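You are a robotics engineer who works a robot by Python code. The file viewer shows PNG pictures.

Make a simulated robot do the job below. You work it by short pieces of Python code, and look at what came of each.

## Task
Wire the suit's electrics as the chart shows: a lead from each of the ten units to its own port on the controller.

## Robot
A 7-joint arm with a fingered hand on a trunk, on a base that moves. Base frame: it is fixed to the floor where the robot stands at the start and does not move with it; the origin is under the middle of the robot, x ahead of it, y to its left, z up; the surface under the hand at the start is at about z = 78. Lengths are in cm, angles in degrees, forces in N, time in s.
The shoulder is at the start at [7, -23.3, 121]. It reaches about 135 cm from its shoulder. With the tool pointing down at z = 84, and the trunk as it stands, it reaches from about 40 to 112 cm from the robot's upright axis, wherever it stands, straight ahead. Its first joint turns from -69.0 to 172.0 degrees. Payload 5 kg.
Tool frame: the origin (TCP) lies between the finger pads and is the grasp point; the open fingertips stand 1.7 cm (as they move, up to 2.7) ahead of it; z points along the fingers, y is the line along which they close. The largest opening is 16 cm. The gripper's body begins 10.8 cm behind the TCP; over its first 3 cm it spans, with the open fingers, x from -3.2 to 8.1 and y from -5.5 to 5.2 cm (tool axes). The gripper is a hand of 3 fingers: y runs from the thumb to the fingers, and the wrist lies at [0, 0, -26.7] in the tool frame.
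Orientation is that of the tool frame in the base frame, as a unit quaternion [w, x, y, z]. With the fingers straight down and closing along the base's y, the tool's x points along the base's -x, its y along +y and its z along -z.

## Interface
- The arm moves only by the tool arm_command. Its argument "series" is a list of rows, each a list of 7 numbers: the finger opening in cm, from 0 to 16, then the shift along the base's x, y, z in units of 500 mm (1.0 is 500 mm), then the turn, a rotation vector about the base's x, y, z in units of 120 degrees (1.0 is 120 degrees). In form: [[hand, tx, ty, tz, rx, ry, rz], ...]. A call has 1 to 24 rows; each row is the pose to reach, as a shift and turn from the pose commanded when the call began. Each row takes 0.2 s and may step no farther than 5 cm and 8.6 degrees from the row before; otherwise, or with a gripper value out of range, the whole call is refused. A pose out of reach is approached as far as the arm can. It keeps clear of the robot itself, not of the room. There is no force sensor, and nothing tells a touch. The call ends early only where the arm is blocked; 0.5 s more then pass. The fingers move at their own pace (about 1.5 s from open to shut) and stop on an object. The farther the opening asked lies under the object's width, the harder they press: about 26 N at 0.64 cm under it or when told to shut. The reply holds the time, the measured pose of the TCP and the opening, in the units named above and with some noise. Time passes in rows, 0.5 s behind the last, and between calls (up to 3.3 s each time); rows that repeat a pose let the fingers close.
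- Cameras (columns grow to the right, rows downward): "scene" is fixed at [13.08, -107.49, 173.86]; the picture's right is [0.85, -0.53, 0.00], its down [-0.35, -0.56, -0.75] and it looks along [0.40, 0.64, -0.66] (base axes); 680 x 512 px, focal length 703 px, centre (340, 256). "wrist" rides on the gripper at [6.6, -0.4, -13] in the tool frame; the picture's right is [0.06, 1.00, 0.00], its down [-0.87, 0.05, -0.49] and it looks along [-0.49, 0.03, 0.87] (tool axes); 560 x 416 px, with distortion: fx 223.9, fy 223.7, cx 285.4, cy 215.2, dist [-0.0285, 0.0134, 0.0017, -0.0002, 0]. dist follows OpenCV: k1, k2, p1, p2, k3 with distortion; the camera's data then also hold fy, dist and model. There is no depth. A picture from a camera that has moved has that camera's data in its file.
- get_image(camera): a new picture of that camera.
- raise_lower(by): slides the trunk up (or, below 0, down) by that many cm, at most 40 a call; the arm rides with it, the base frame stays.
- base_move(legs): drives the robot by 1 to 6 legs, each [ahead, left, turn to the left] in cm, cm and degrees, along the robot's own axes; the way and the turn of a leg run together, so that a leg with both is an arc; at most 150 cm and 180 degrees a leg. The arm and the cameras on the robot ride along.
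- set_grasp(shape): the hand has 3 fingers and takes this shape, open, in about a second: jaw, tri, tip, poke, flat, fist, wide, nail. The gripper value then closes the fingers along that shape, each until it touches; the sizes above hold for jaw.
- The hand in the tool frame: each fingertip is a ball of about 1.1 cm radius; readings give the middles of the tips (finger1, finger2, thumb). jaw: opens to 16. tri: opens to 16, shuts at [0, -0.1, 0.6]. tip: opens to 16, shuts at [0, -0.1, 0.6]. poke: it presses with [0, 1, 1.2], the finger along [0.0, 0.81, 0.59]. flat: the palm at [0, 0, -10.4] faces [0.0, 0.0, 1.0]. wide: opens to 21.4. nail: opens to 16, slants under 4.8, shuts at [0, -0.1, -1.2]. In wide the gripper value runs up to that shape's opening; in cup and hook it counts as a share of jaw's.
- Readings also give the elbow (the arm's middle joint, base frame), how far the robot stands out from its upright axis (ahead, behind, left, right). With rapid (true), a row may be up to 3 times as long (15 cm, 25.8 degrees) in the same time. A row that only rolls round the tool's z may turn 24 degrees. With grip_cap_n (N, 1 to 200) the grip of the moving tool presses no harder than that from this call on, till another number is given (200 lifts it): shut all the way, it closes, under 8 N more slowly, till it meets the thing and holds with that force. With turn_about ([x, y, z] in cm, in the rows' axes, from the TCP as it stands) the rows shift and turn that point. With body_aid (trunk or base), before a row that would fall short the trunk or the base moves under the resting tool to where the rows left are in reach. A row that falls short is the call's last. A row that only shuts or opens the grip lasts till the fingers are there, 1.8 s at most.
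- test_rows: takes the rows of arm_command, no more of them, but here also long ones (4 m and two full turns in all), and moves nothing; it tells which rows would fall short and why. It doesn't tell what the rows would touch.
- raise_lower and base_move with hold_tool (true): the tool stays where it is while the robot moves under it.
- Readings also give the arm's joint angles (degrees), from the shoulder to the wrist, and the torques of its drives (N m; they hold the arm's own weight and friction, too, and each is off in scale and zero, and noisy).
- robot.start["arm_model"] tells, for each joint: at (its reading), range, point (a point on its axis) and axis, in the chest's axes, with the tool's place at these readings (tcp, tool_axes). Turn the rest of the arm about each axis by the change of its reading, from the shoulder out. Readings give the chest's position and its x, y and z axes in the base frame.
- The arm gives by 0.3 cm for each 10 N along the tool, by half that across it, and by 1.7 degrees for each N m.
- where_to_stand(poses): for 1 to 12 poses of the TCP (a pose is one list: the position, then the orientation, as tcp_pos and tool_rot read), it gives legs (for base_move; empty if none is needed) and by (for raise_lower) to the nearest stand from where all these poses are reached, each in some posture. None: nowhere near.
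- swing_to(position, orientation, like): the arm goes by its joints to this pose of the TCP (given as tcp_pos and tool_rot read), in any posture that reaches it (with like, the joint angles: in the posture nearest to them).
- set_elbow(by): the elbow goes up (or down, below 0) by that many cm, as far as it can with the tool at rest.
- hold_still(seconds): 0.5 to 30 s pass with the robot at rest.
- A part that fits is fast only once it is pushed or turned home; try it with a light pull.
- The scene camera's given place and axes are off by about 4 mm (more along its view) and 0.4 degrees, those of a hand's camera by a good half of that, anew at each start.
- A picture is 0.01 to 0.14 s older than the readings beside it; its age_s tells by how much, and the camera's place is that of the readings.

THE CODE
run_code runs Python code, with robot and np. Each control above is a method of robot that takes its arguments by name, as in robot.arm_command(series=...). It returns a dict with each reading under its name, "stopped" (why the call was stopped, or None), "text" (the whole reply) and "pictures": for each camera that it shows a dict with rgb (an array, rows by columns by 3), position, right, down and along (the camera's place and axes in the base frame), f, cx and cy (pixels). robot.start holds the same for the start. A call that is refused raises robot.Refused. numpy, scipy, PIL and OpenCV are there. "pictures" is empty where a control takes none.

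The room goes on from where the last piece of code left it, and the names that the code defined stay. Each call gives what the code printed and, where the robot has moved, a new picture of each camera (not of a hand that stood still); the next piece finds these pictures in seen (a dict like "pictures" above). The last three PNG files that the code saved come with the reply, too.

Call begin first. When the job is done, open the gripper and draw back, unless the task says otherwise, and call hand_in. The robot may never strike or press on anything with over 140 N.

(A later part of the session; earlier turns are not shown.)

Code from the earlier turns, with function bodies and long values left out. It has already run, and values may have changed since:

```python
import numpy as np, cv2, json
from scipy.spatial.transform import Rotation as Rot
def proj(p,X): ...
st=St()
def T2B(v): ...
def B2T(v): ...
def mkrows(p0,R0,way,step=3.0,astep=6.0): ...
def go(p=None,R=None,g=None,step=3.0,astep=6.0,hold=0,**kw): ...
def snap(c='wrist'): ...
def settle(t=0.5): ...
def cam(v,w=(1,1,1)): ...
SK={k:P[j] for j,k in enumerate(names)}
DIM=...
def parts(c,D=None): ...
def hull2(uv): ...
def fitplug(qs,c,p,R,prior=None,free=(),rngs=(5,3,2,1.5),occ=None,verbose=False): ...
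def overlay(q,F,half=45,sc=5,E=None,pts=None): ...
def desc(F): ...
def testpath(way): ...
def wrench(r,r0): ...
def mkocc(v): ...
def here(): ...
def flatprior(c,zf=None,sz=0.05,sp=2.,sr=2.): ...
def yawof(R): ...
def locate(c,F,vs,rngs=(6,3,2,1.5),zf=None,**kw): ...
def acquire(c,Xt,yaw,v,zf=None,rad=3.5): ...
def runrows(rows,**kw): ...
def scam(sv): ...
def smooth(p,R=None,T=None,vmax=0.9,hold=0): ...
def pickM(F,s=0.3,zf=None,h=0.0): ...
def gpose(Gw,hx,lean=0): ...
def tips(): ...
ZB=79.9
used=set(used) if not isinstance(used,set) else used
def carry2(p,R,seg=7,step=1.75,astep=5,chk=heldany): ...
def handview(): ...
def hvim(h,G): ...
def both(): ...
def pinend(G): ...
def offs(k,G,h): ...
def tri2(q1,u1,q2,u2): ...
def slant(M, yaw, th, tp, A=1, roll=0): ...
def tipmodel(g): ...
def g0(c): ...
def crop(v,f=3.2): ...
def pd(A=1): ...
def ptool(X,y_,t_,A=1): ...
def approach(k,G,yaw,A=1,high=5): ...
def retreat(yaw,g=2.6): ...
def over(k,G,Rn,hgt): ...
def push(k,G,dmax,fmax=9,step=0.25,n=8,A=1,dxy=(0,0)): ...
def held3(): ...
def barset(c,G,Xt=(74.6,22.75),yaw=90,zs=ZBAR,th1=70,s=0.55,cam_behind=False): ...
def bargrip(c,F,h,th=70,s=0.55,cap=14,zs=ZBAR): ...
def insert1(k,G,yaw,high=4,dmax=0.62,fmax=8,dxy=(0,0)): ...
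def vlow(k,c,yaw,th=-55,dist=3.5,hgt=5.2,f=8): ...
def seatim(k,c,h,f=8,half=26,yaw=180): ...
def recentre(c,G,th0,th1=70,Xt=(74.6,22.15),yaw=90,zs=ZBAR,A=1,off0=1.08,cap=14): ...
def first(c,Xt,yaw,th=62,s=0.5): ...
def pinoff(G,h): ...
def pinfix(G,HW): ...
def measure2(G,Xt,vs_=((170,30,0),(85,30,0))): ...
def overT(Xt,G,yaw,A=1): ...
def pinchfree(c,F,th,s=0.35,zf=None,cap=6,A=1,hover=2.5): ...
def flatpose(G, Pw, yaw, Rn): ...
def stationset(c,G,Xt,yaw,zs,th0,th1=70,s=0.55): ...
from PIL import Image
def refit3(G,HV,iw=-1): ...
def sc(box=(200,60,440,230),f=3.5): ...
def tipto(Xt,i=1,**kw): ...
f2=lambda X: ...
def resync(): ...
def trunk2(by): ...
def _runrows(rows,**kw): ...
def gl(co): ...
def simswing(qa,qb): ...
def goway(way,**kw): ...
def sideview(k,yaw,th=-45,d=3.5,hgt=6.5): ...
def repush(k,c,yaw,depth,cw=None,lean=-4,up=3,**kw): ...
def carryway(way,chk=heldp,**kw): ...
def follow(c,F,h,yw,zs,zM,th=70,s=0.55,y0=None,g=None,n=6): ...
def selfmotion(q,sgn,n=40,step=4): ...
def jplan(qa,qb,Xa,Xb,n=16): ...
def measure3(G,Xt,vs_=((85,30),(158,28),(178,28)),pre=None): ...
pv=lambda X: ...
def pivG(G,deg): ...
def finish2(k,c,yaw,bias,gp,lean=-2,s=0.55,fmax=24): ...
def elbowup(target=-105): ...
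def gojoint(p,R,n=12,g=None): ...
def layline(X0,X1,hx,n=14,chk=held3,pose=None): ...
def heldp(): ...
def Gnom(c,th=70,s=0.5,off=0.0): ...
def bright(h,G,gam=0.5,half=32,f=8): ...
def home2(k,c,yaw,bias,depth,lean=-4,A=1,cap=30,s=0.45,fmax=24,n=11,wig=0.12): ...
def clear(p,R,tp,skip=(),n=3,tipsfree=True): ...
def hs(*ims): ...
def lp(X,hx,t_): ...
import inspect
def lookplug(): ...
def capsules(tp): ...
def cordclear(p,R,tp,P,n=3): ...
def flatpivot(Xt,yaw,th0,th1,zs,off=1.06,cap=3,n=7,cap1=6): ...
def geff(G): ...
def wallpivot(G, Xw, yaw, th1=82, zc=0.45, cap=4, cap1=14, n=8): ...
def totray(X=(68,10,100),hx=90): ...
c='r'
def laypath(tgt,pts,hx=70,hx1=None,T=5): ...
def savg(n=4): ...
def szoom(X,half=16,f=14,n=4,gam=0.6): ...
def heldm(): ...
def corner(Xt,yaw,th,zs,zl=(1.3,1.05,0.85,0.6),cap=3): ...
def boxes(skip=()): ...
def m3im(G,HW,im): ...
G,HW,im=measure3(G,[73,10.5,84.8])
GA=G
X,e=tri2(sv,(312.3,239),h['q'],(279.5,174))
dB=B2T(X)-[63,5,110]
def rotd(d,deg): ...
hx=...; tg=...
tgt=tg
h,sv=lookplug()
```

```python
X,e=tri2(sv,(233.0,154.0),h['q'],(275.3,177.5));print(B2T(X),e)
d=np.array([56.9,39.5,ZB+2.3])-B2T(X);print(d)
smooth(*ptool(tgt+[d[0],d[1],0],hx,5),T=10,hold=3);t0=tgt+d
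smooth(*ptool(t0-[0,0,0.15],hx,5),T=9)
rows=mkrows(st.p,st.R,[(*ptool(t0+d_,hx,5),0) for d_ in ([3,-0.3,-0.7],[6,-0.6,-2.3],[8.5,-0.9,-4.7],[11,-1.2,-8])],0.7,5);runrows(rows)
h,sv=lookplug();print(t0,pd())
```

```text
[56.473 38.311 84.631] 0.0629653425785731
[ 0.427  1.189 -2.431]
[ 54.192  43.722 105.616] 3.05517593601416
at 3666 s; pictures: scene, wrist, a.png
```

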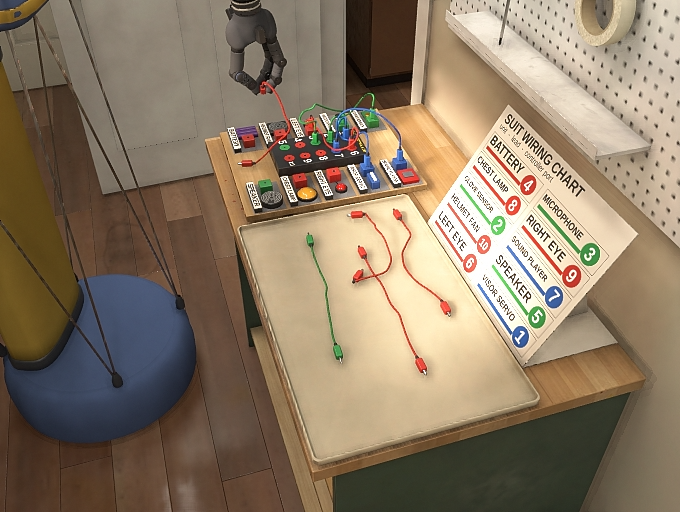

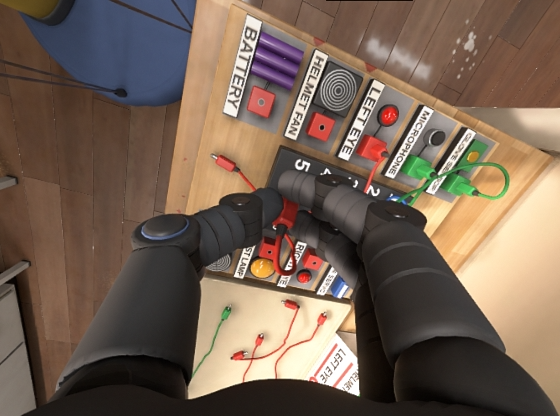

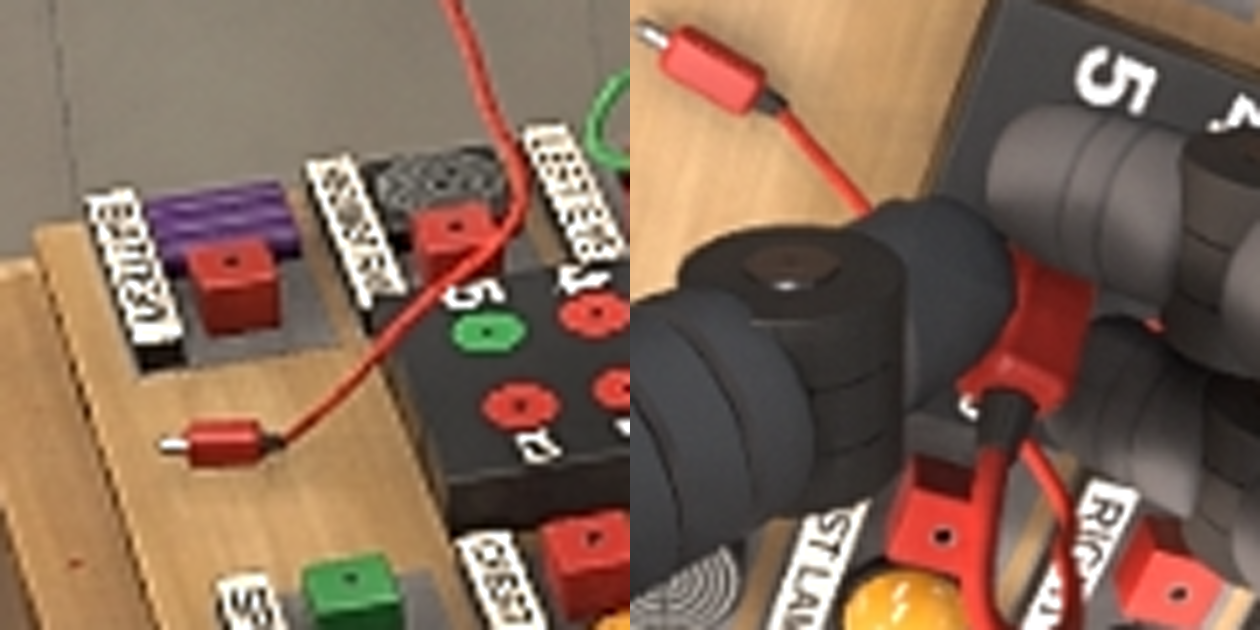

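```python
k='4';G=GA;yaw=135
p,R=over(k,G,ptool([0,0,0],yaw,0)[1],-0.62);print(clear(p,R,np.array(tips()),n=3))
carryway([overT([70.5,42.5,92],G,95),overT([71.8,42,87.5],G,120),overT([72.7,41.2,84.8],G,yaw)],step=1.2)
h,sv=lookplug();Image.fromarray(hvim(h,G)).save('b.png');print(pd())
```

```text
[(0.11, 'f1tip', 'ctrl'), (0.83, 'thtip', 'ctrl'), (0.87, 'f2tip', 'ctrl')]
3.0521304035050667
at 3671 s; pictures: scene, wrist, a.png, b.png
```

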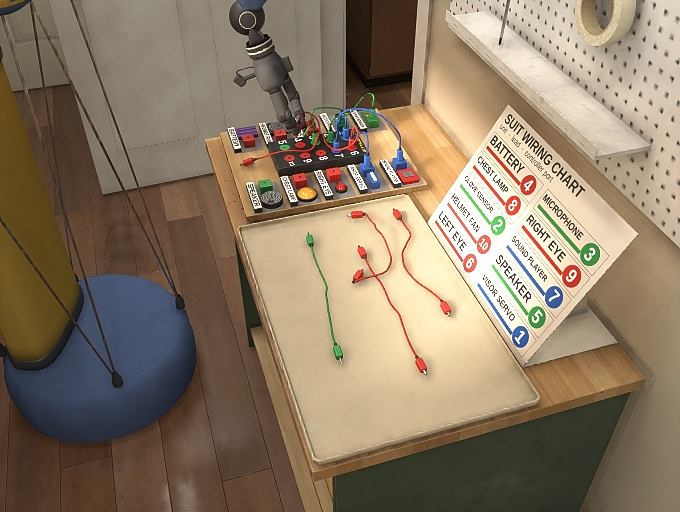

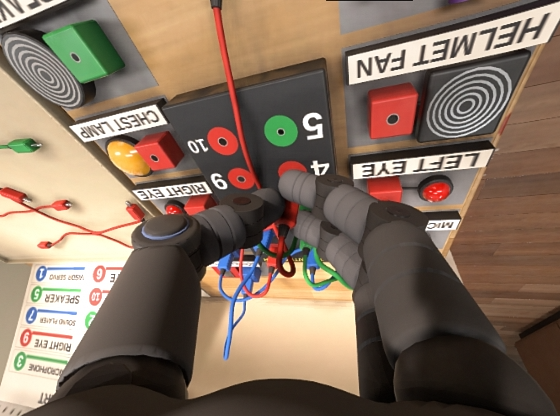

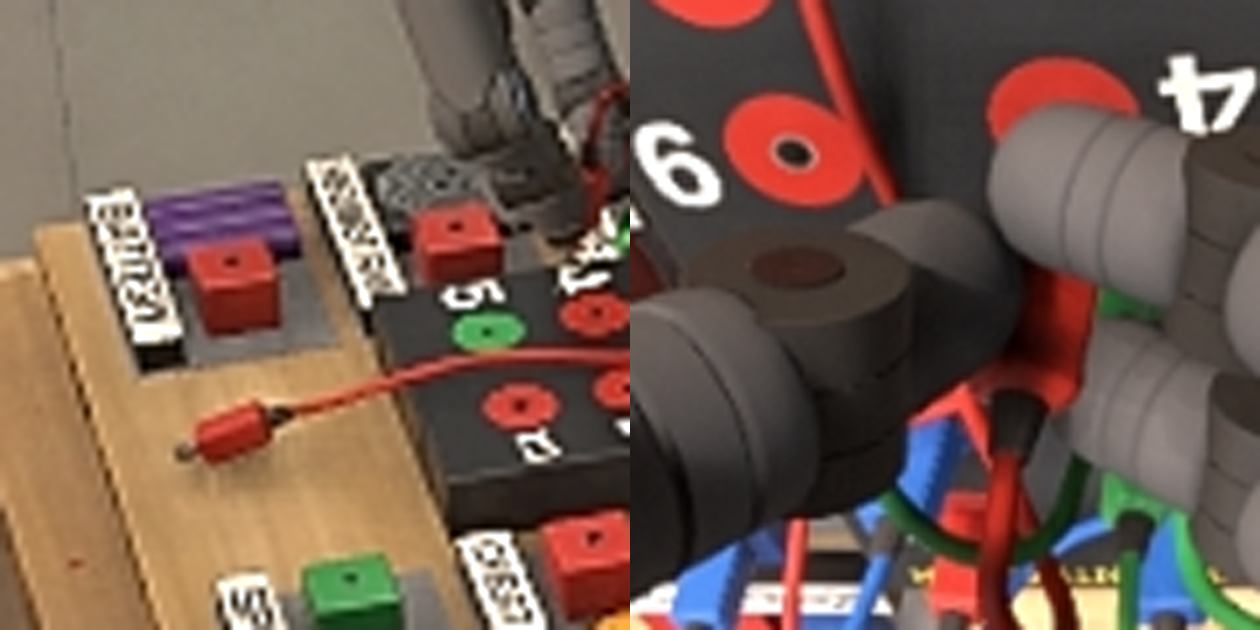

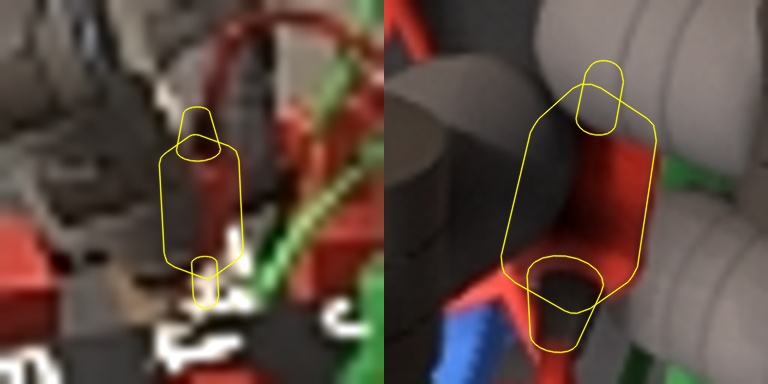

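```python
def cmpw(hA,hB,G,half=26,f=10):
    return np.hstack([bright(hA,G,0.6,half,f),bright(hB,G,0.6,half,f)])
print(HW[-1]['v']['read']['fingertips'],tips())
Image.fromarray(cmpw(HW[-1],h,G)).save('a.png')
```

```text
[[1.52, 0.74, 0.51], [-1.57, 1.37, 0.72], [0.12, -1.15, 0.5]] [[1.51, 0.58, 0.44], [-1.5, 1.53, 0.71], [-0.01, -1.12, 0.44]]
at 3671 s; pictures: a.png
```

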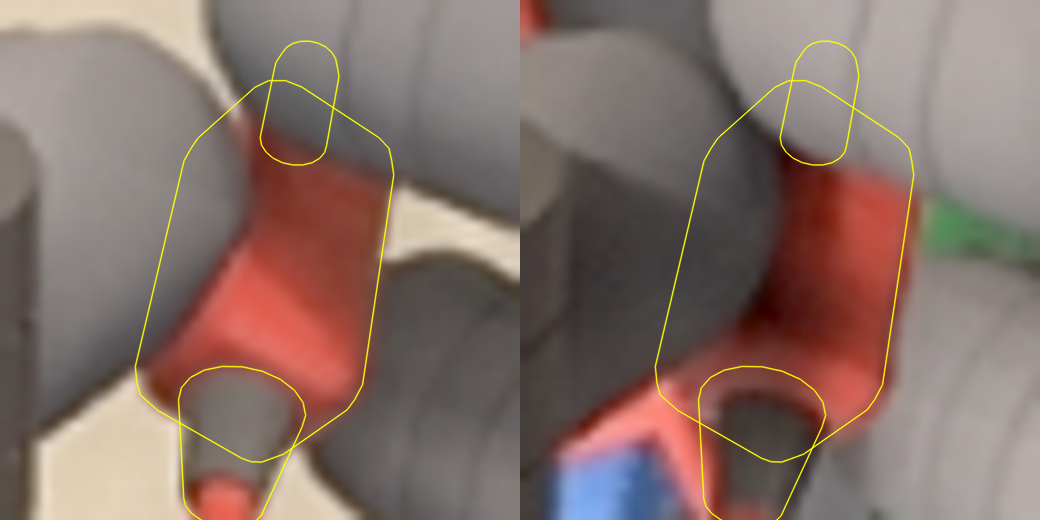

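```python
def szo(h,G,X,half=14,f=18,n=6,gam=0.55):
    sv=scam(snap('scene'));im=(255*(savg(n)/255)**gam).astype(np.uint8);sv['rgb']=im
    u=proj(sv,X).round().astype(int);box=(u[0]-half,u[1]-half,u[0]+half,u[1]+half)
    raw_=cv2.resize(im[box[1]:box[3],box[0]:box[2]],None,fx=f,fy=f,interpolation=cv2.INTER_CUBIC);ov=raw_.copy()
    Fp=h['pt']+h['Rt']@G['p'];FR=h['Rt']@G['R']
    for P in parts(G['c']):
        uv=proj(sv,P@FR.T+Fp);po=(uv[hull2(uv)]+.5-box[:2])*f-.5
        cv2.polylines(ov,[np.round(po*16).astype(np.int32)],True,(255,255,0),1,cv2.LINE_AA,4)
    return np.hstack([raw_,ov])
Rn=ptool([0,0,0],yaw,0)[1];go(*over(k,G,Rn,0.8),step=0.7,hold=1);h=handview();o,a=offs(k,G,h);go(st.p-T2B(o-[0,0,0.6]),hold=1);h=handview();print(offs(k,G,h),tips())
Image.fromarray(szo(h,G,SK[k]+[0,0,1.5])).save('a.png')
```

```text
(array([0.003, 0.022, 0.574]), array([-0.   , -0.002, -1.   ])) [[1.51, 0.58, 0.44], [-1.5, 1.53, 0.71], [-0.01, -1.12, 0.44]]
at 3674 s; pictures: scene, wrist, a.png
```

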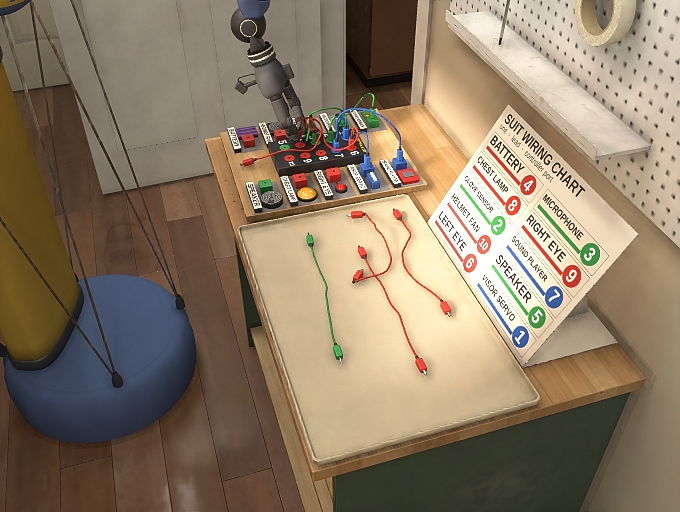

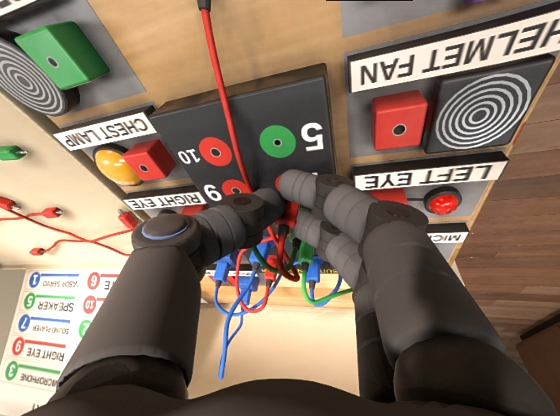

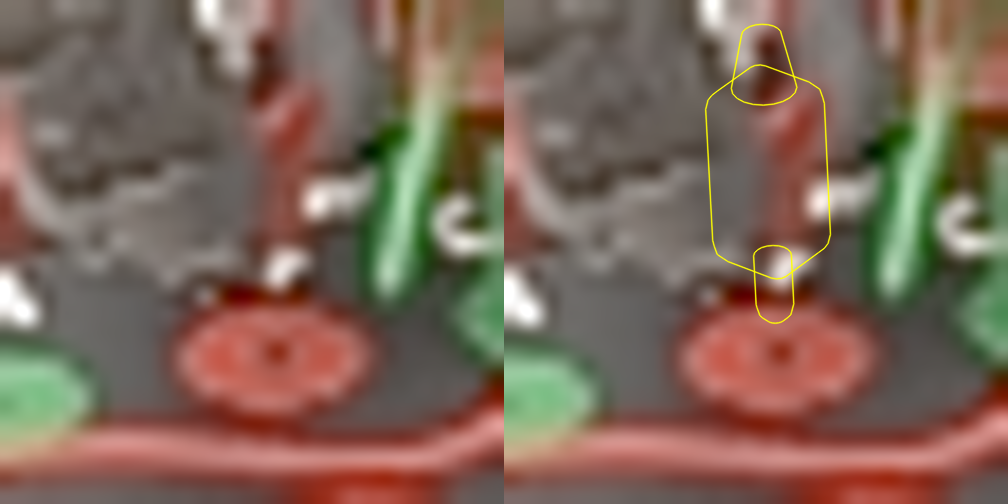

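```python
def tailpx(G,h):
    D=DIM[G['c']];return proj(h['w'],np.array([G['p']-G['R'][:,2]*(D['L']/2+D['lr']),G['p']-G['R'][:,2]*(D['L']/2)]))
for dg in (5,10,15): print(dg,(tailpx(pivG(G,dg),h)-tailpx(G,h)).round(1).tolist(),geff(pivG(G,dg)))
G1=pivG(G,12)
def placepin(k,G,hgt,R=None,dxy=(0,0)):
    R=st.R if R is None else R;go(SK[k]+T2B([dxy[0],dxy[1],hgt+0.15])-R@pinend(G),R,step=0.5,hold=1);h=handview();o,a=offs(k,G,h);go(st.p-T2B(o-[dxy[0],dxy[1],hgt]),hold=1);h=handview();print(offs(k,G,h)[0].round(2),tips());return h
h=placepin(k,G1,0.3)
Image.fromarray(np.vstack([szo(h,G1,SK[k]+[0,0,1.5]),np.hstack([bright(h,G,0.6,28,9),bright(h,G1,0.6,28,9)])])).save('a.png')
```

```text
5 [[-1.2, 0.8], [-0.6, 0.4]] th_eff 64 yaw 1 s 0.30 off -0.11
10 [[-2.3, 1.5], [-1.2, 0.8]] th_eff 59 yaw 1 s 0.30 off -0.11
15 [[-3.4, 1.9], [-1.8, 1.0]] th_eff 54 yaw 1 s 0.30 off -0.11
[ 0.   -0.03  0.24] [[1.51, 0.58, 0.44], [-1.5, 1.53, 0.71], [-0.01, -1.12, 0.44]]
at 3676 s; pictures: scene, wrist, a.png
```

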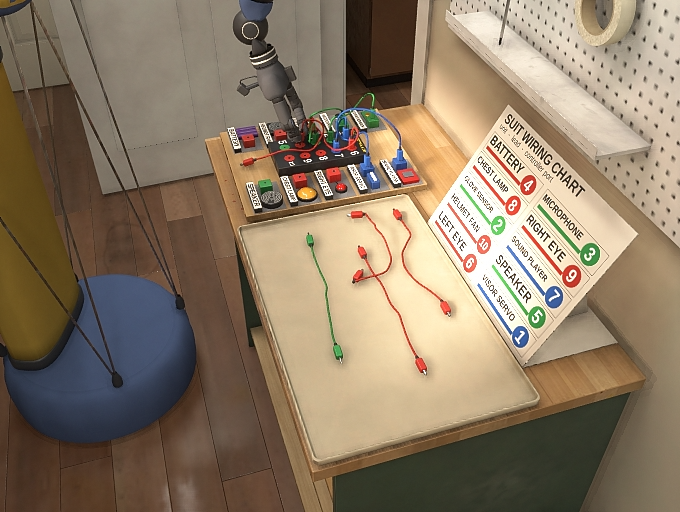

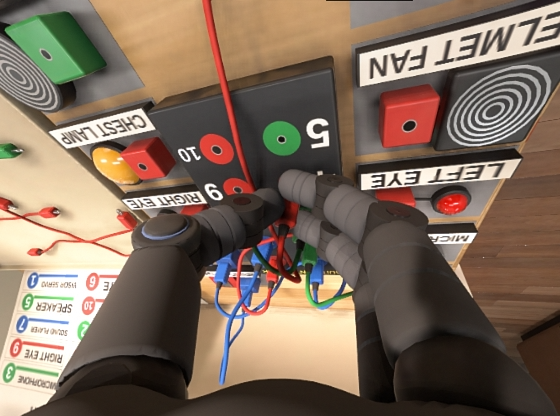

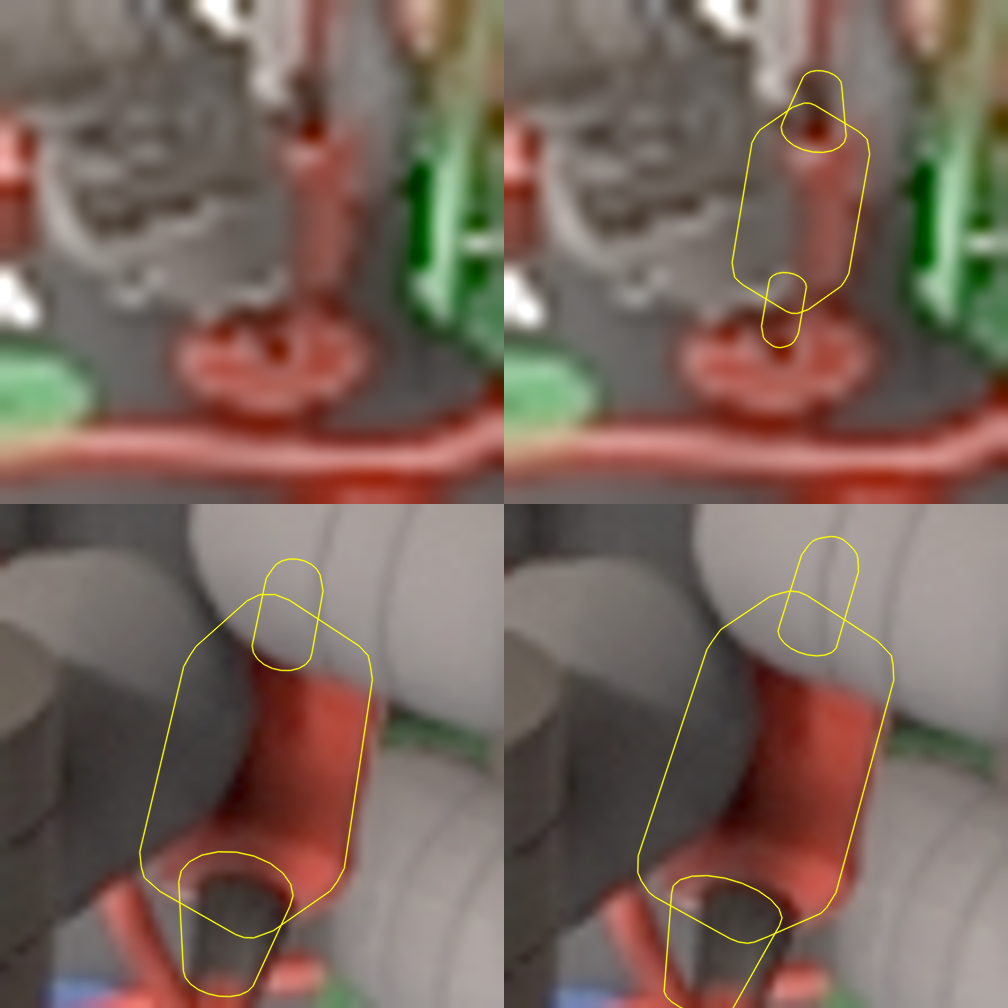

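```python
carry2(st.p+[0,0,4],st.R,chk=heldp,step=1.2);carryway([ptool([69,41.5,92],135,0)])
G2,HW2,im=measure3(G,[67.5,41.5,93],vs_=((158,28),(130,28),(95,30)));print(geff(G2),pd(),pinend(G2)-pinend(G));Image.fromarray(m3im(G2,HW2,im)).save('a.png')
```

```text
[[1.45, 0.61, 0.41], [-1.5, 1.53, 0.71], [0.0, -1.19, 0.36]]
[[1.45, 0.61, 0.41], [-1.5, 1.53, 0.71], [0.0, -1.19, 0.36]]
[[1.51, 0.48, 0.43], [-1.5, 1.53, 0.71], [0.0, -1.19, 0.36]]
c [-0.6   0.33  0.8 ] ax [0.55 0.18 0.82] phi 34 x [ 0.48 -0.87 -0.13] tip [0.5  0.7  2.46] n [30, 43, 43, 31] mad 0.16
c [-0.61  0.33  0.8 ] ax [0.55 0.18 0.82] phi 34 x [ 0.47 -0.87 -0.13] tip [0.5  0.69 2.46] n [30, 42, 43, 30] mad 0.16
pin offsets [(np.float64(0.06), 55), (np.float64(0.02), 78), (np.float64(0.02), 10)]
pinfix c [-0.63  0.32  0.82] ax [0.54 0.18 0.82] phi 33 x [ 0.47 -0.87 -0.13] tip [0.47 0.68 2.49] n [30, 42, 43, 30] mad 0.16
th_eff 56 yaw -1 s 0.33 off -0.00 3.1258438860570115 [ 0.564  0.258 -0.326]
at 3688 s; pictures: scene, wrist, a.png
```

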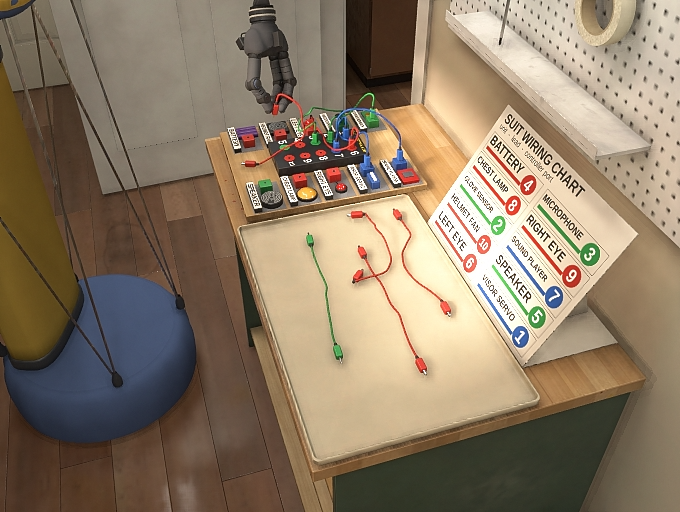

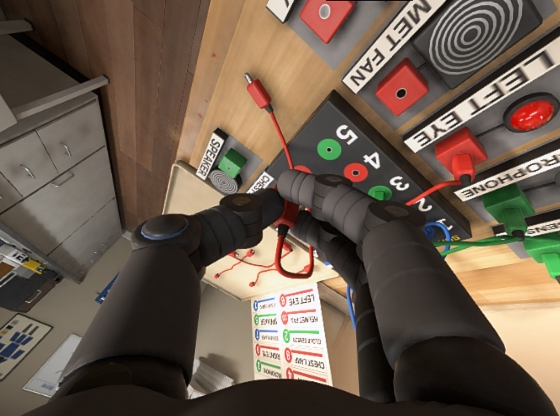

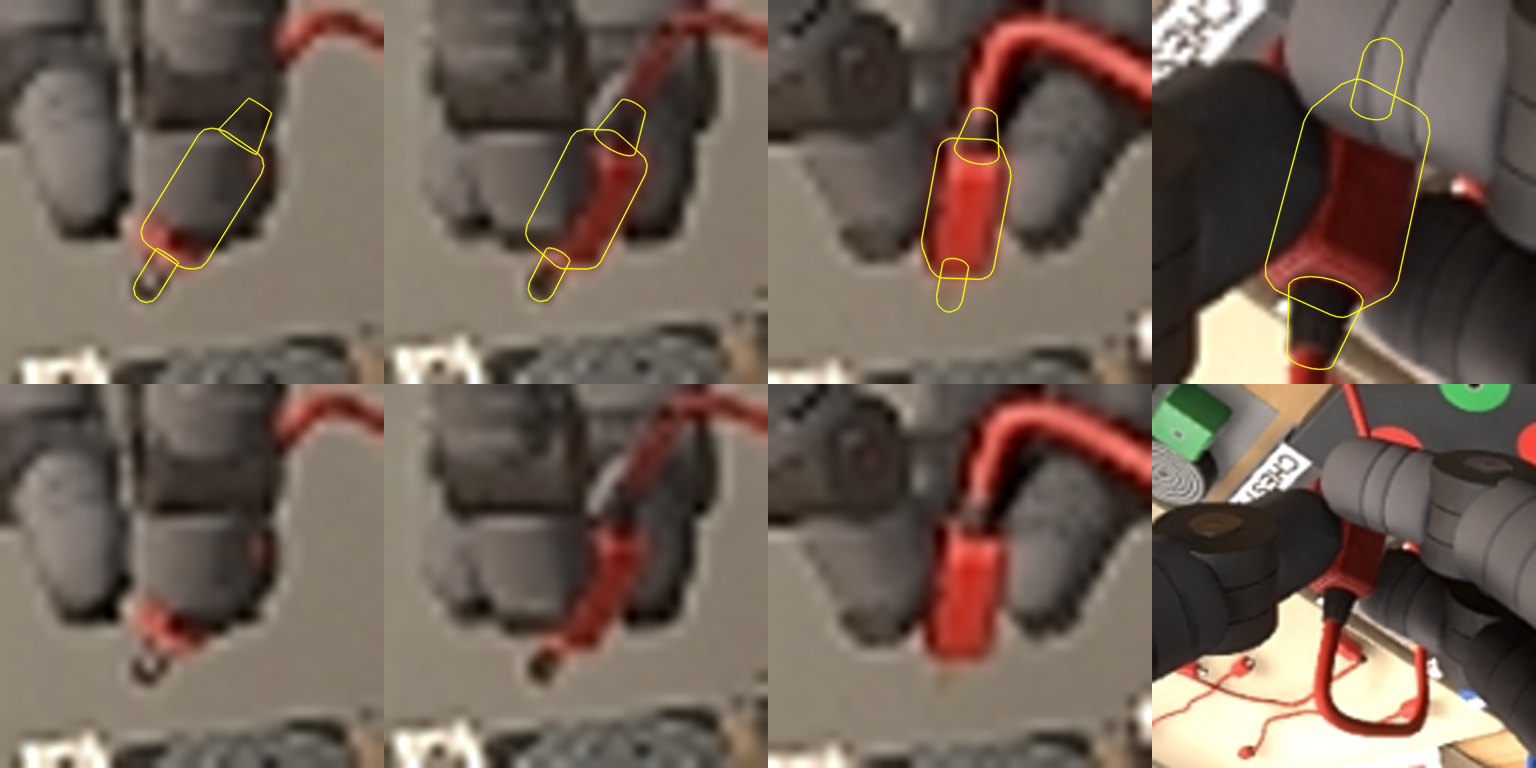

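```python
G3,im=wallpivot(G2,[69.7,47.49,82.1],90,th1=86,cap=5,cap1=16)
carryway([ptool([68.5,43,91],95,0)])
G,HW,im=measure3(G3,[67.5,41.5,93],vs_=((95,30),(130,28),(158,28)));print(geff(G),pd());Image.fromarray(m3im(G,HW,im)).save('a.png')
```

```text
[(0.32, 'f2tip', 'ctrl'), (0.32, 'thtip', 'ctrl'), (0.63, 'f1tip', 'blk_fan')] [(1.06, 'f1tip', 'blk_fan'), (1.12, 'f2tip', 'blk_fan'), (1.12, 'thtip', 'blk_fan')]
[0.  0.2 0.7] [[1.53, 0.82, 0.51], [-1.59, 1.5, 0.69], [-0.05, -1.21, 0.4]] 3.13
[[1.55, 0.58, 0.41], [-1.59, 1.5, 0.69], [0.02, -1.13, 0.31]] 3.11
[[1.45, 0.49, 0.43], [-1.56, 1.51, 0.86], [-0.04, -0.99, 0.44]]
[[1.45, 0.49, 0.43], [-1.56, 1.51, 0.86], [-0.04, -0.99, 0.44]]
[[1.45, 0.49, 0.43], [-1.56, 1.51, 0.86], [-0.04, -0.99, 0.44]]
c [-0.83  0.27  0.91] ax [ 0.11 -0.07  0.99] phi 7 x [ 0.52 -0.84 -0.12] tip [-0.6   0.12  2.92] n [51, 51, 29, 22] mad 0.17
c [-0.84  0.24  0.91] ax [ 0.1  -0.1   0.99] phi 6 x [ 0.52 -0.84 -0.14] tip [-0.64  0.05  2.92] n [51, 51, 29, 18] mad 0.19
pin offsets [(np.float64(-0.15), 41), (np.float64(-0.18), 65), (np.float64(-0.0), 25)]
pinfix c [-0.78  0.13  0.89] ax [ 0.12 -0.12  0.99] phi 7 x [ 0.52 -0.84 -0.17] tip [-0.55 -0.12  2.89] n [51, 51, 29, 18] mad 0.19
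th_eff 88 yaw -1 s 0.26 off -0.06 2.9558078421981357
at 3706 s; pictures: scene, wrist, a.png
```

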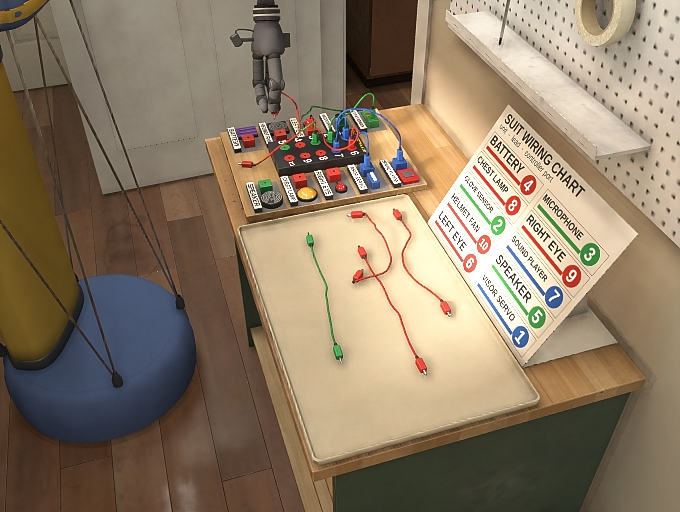

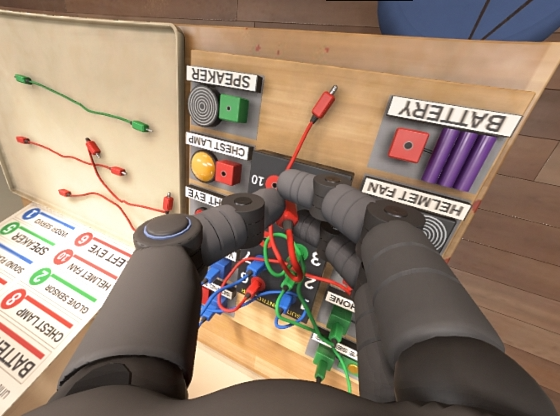

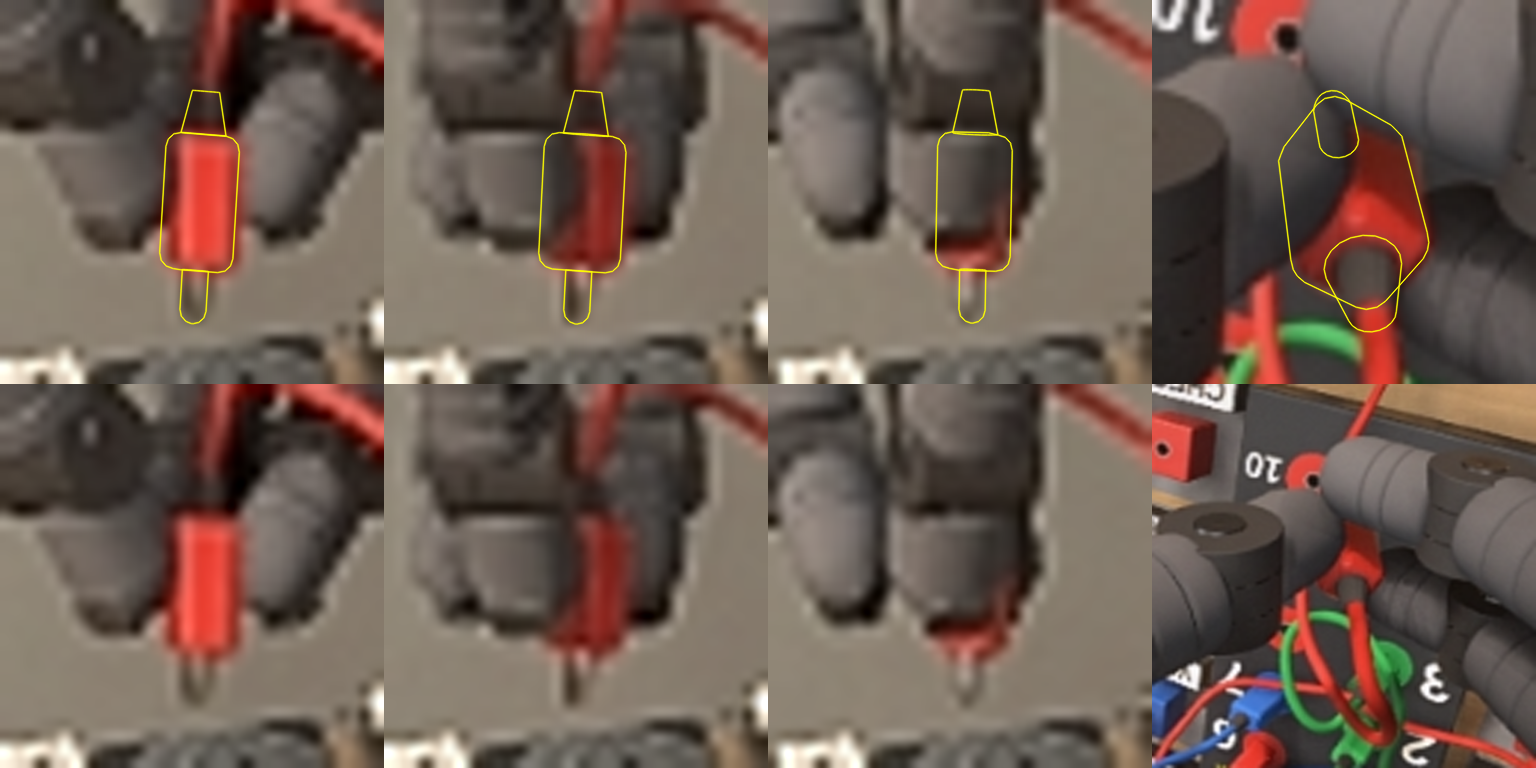

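```python
G=dict(G);G['p']=G['p']+np.array([-0.04,0.08,0.01]);yaw=140
p,R=over(k,G,ptool([0,0,0],yaw,0)[1],-0.62);print(clear(p,R,np.array(tips()),n=3))
carryway([overT([71.5,41.5,88],G,yaw)],step=1.2);h=approach(k,G,yaw,high=2)
Image.fromarray(np.vstack([szo(h,G,SK[k]+[0,0,1.5]),cmpw(HW[-1],h,G,28,9)])).save('a.png')
```

```text
[(0.78, 'thtip', 'ctrl'), (0.8, 'f1tip', 'ctrl'), (0.85, 'f2tip', 'ctrl')]
off [ 0.08 -0.12  0.78] ax [ 0. -0. -1.] [[1.45, 0.49, 0.43], [-1.49, 1.54, 0.7], [-0.01, -1.02, 0.45]]
off [-0.1   0.05  0.47] ax [ 0. -0. -1.] [[1.45, 0.49, 0.43], [-1.49, 1.54, 0.7], [-0.01, -1.02, 0.45]]
off [-0.01  0.05  0.37] ax [ 0.01 -0.01 -1.  ] [[1.45, 0.49, 0.43], [-1.49, 1.54, 0.7], [-0.01, -1.02, 0.45]]
at 3714 s; pictures: scene, wrist, a.png
```

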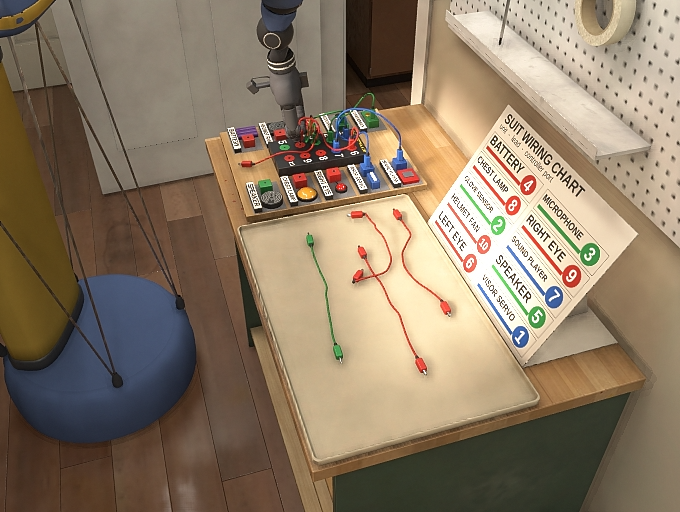

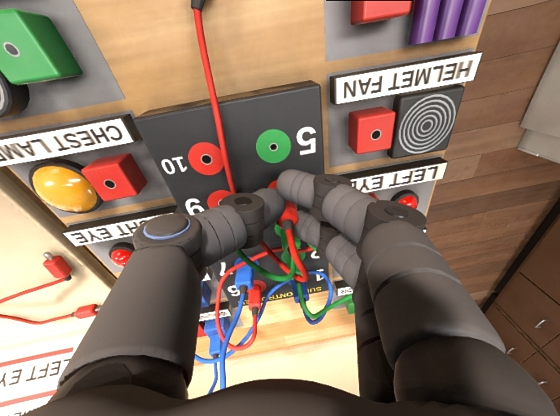

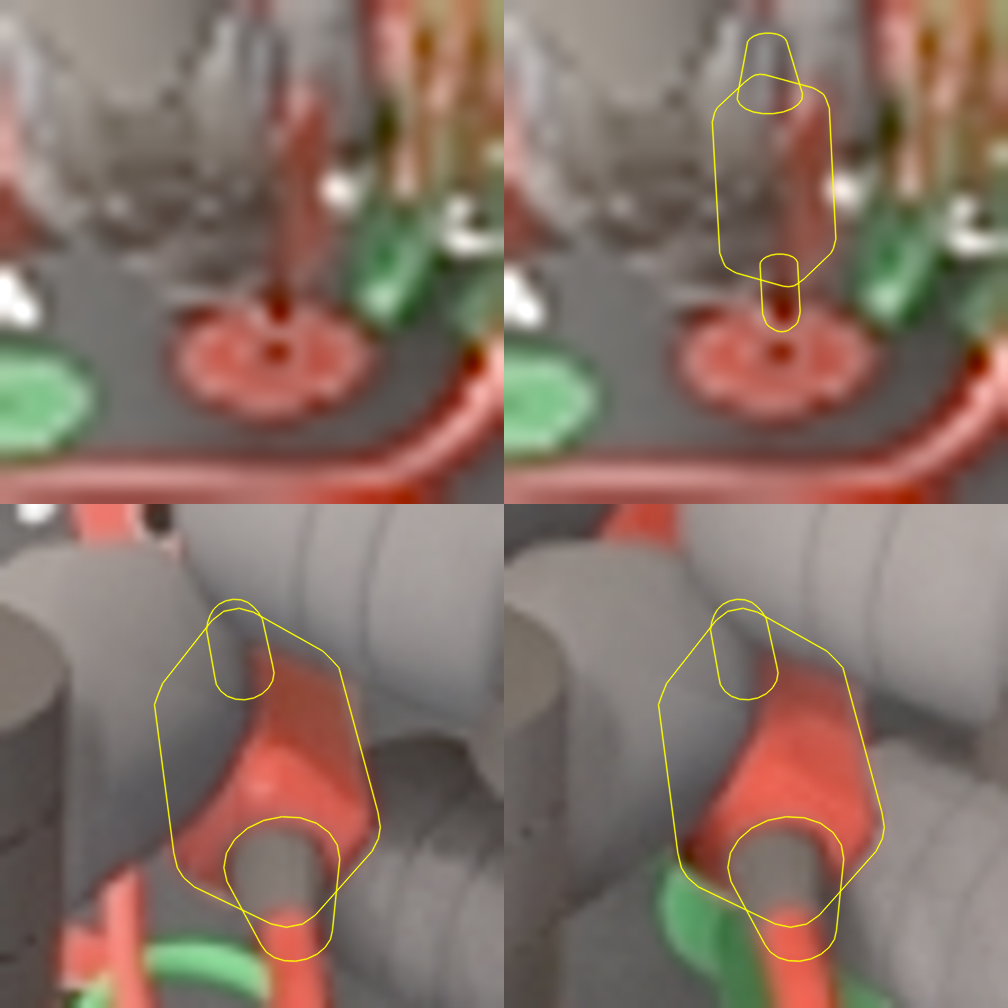

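```python
L,z0=push(k,G,0.62,fmax=8,step=0.2)
Image.fromarray(np.vstack([szo(L[-1],G,SK[k]+[0,0,1.5]),cmpw(L[0],L[-1],G,28,9)])).save('a.png')
```

```text
cmd 0.15 depth 0.12 xy [-0.   -0.05] F [-0.2 -0.3 -1.2] pd 2.97
cmd 0.35 depth 0.33 xy [-0.01 -0.04] F [0.4 0.2 2.3] pd 2.82
cmd 0.55 depth 0.44 xy [ 0.02 -0.03] F [ 0.4 -0.2  2.4] pd 2.82
cmd 0.75 depth 0.58 xy [ 0.09 -0.04] F [ 0.3 -0.4  6.1] pd 2.87
at 3720 s; pictures: scene, wrist, a.png
```

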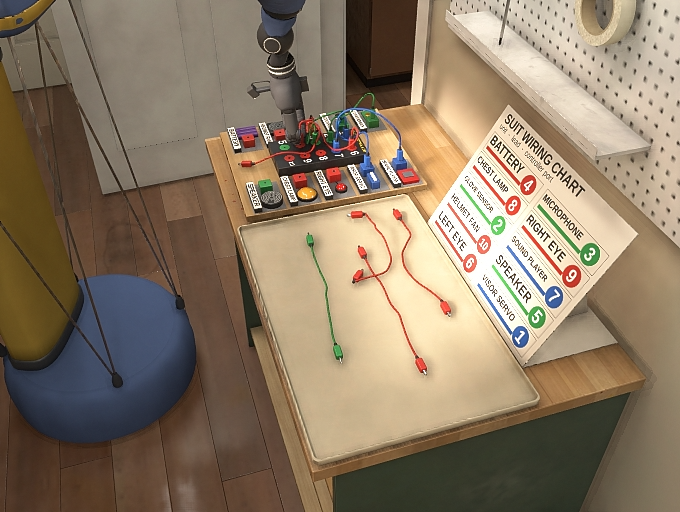

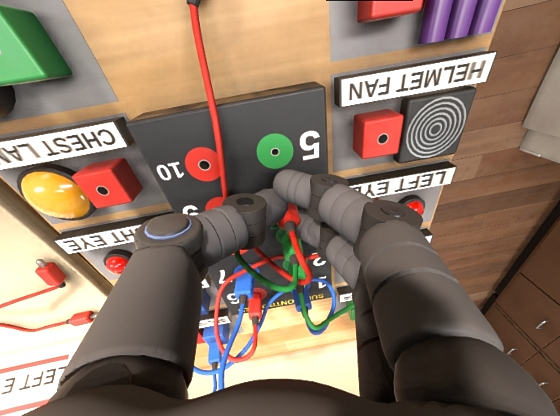

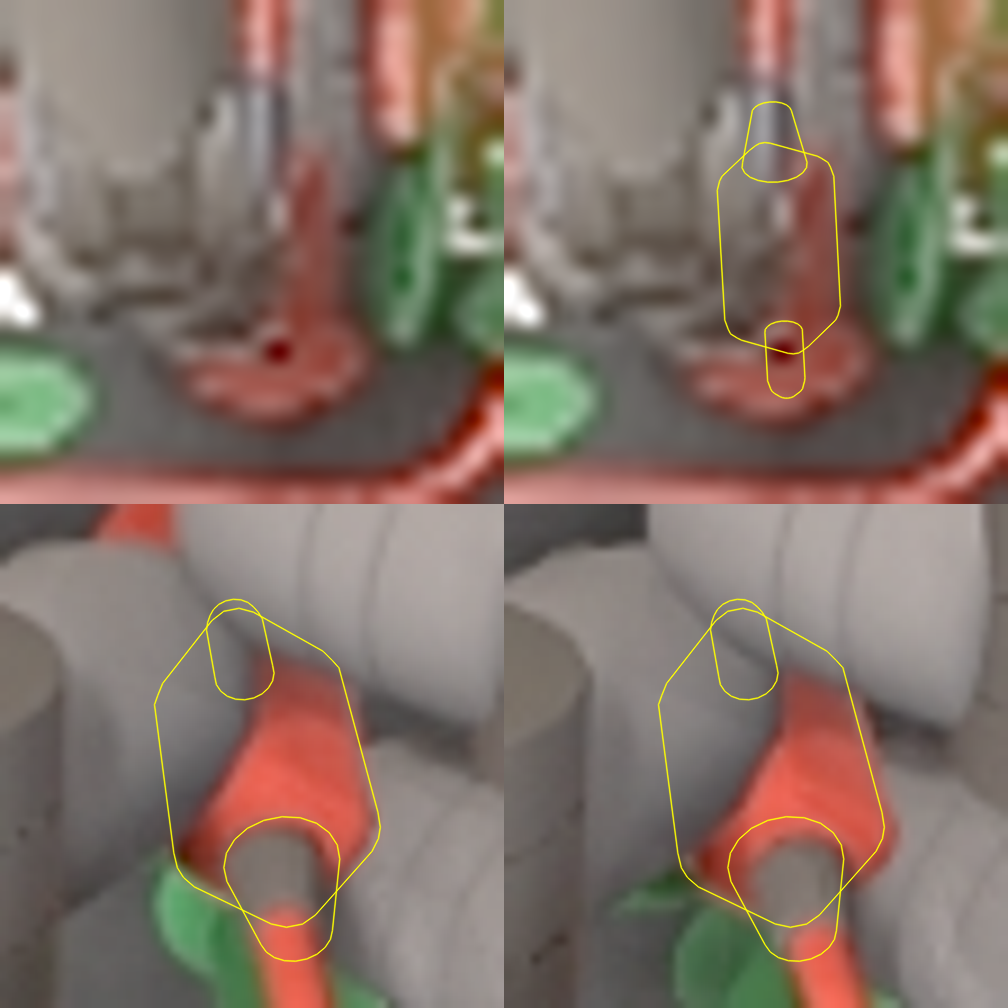

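```python
def home3(k,c,rz,rem,cap=30,fmax=24,n=10,wig=0.1):
    used.add(k);go(st.p+[0,0,0.02],hold=3,grip_cap_n=cap);r0=settle();z0=st.p[2];zm=r0['tcp_pos'][2];print(tips(),'%.2f'%pd(),'grip F',wrench(r0,rz).round(0));out=[];L=[here()]
    for i in range(n):
        p=st.p-[0,0,0.3];rows=[(p+wig*np.array([np.cos(a_),np.sin(a_),0]),st.R,0) for a_ in np.radians([0,60,120,180,240,300])]+[(p,st.R,0)]
        runrows(rows);r=settle();F=wrench(r,rz);dm=zm-r['tcp_pos'][2];dc=z0-st.p[2];out.append('%.1f/%.2f/%.0fN(%.0f,%.0f)pd%.2f'%(dc,dm,F[2],F[0],F[1],pd()))
        if F[2]>fmax or dc-dm>1.1 or dm>rem+0.75 or pd()<2.45: break
    print(' '.join(out));L.append(here())
    go(st.p+[0,0,max(0,dc-dm+0.1)],hold=1);go(g=g0(c)+0.7,hold=2);h=handview();L.append(h['v']);return h,np.hstack([crop(v) for v in L])
rz=L[0]['v']['read'];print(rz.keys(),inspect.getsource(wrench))
```

```text
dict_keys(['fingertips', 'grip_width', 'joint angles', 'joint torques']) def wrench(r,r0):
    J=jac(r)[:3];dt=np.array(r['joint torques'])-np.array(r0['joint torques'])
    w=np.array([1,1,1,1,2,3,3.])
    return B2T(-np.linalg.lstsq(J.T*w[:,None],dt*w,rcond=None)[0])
at 3720 s; pictures: none, as the robot has not moved
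```

```python
h,im=home3(k,c,L[0]['v']['read'],0.55);retreat(yaw,g=g0(c)+1.3)
go(st.p+[0,0,2]);h=sideview(k,175,th=-42,d=3,hgt=7.5);im2=seatim(k,c,h)
Image.fromarray(im).save('b.png');Image.fromarray(im2).save('a.png')
```

```text
[[1.54, 0.24, 0.31], [-1.49, 1.54, 0.7], [0.06, -0.78, 0.28]] 2.82 grip F [-1.  1.  3.]
0.3/0.12/4N(2,1)pd2.82 0.6/0.59/5N(0,-1)pd2.82 0.9/0.65/8N(1,-1)pd2.82 1.2/0.72/17N(-3,-3)pd2.68 1.5/0.82/19N(-4,-2)pd2.80 1.8/0.81/28N(-5,-6)pd2.71
gap 0.07 roll -42 n [61] mad 0.12 sc 45
at 3745 s; pictures: scene, wrist, b.png, a.png
```

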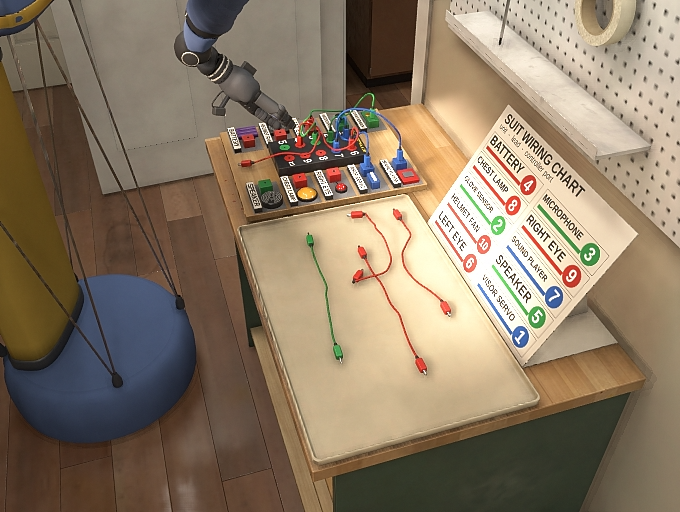

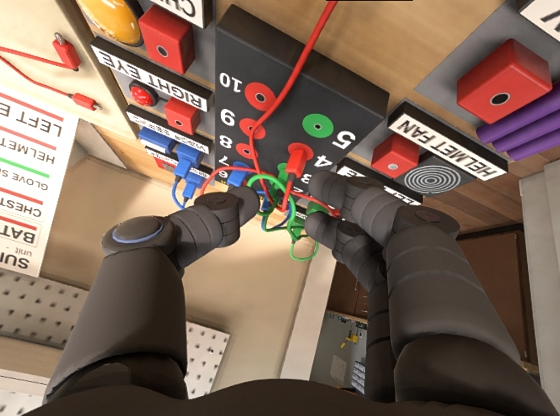

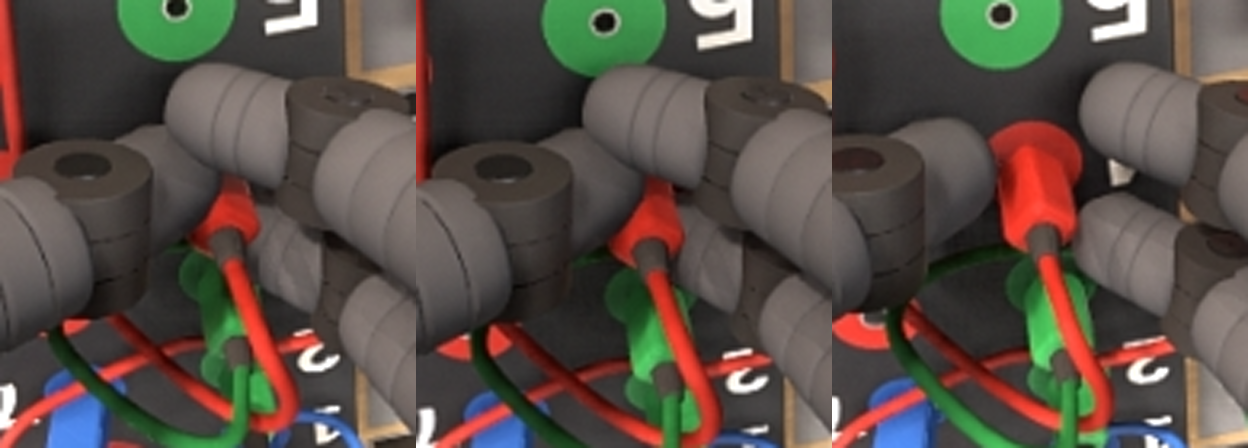

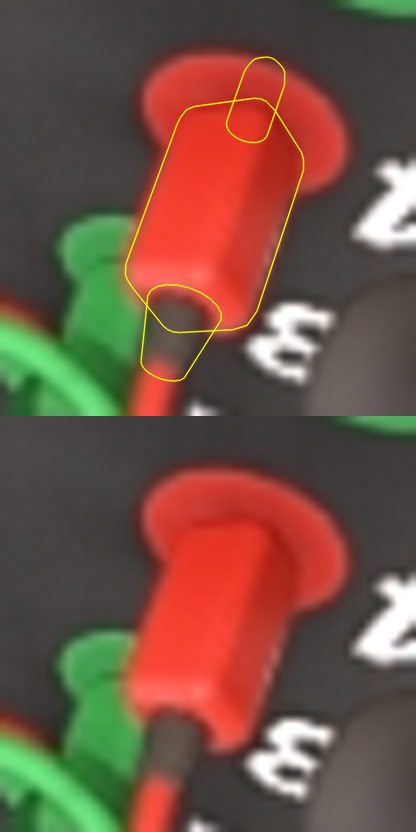

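```python
go(st.p+[0,0,3]);goway([gpose(T2B([65,40,93]),175),gpose(T2B([63.5,39.5,89]),175)],g=2.2);h=handview();v=h['v']
F=acquire(c,np.array([58.8,39.5]),172,v,zf=ZB);F=locate(c,F,[v],rngs=(3,2,1.5),zf=ZB,sz=0.4,sp=15,sr=15)
sv=scam(snap('scene'))
F=fitplug([cam(v),sv],c,F['p'],F['R'],prior=flatprior(c,ZB,sz=0.4,sp=15,sr=15),rngs=(3,2,1.5),occ=[mkocc(v),None]);print(desc(F))
for th in (40,46,52,58):
    p,R=slant(pickM(F,0.3,ZB),yawof(F['R']),th,tipmodel(1.6));print(th,clear(p,R,tipmodel(1.6),n=3))
Image.fromarray(hs(overlay(cam(v),F,32,6),overlay(sv,F,16,12))).save('a.png')
```

```text
c [59.431 39.464 80.559] yaw 155.2 pitch 0.1 roll 3.1 n [113] mad 0.11
c [59.396 39.463 80.809] yaw 155.0 pitch -4.6 roll 3.1 n [115] mad 0.06
c [59.426 39.443 80.869] yaw 154.7 pitch -12.9 roll 2.9 n [110, 49] mad 0.06
40 [(0.77, 'thj', 'board'), (0.92, 'thmid', 'board'), (1.64, 'f2j', 'board')]
46 [(0.59, 'thj', 'board'), (0.74, 'thmid', 'board'), (1.18, 'thprox', 'blk_speaker')]
52 [(0.4, 'thj', 'board'), (0.55, 'thmid', 'board'), (0.77, 'thprox', 'blk_speaker')]
58 [(0.21, 'thj', 'board'), (0.36, 'thmid', 'board'), (0.43, 'thprox', 'blk_speaker')]
at 3749 s; pictures: scene, wrist, a.png
```

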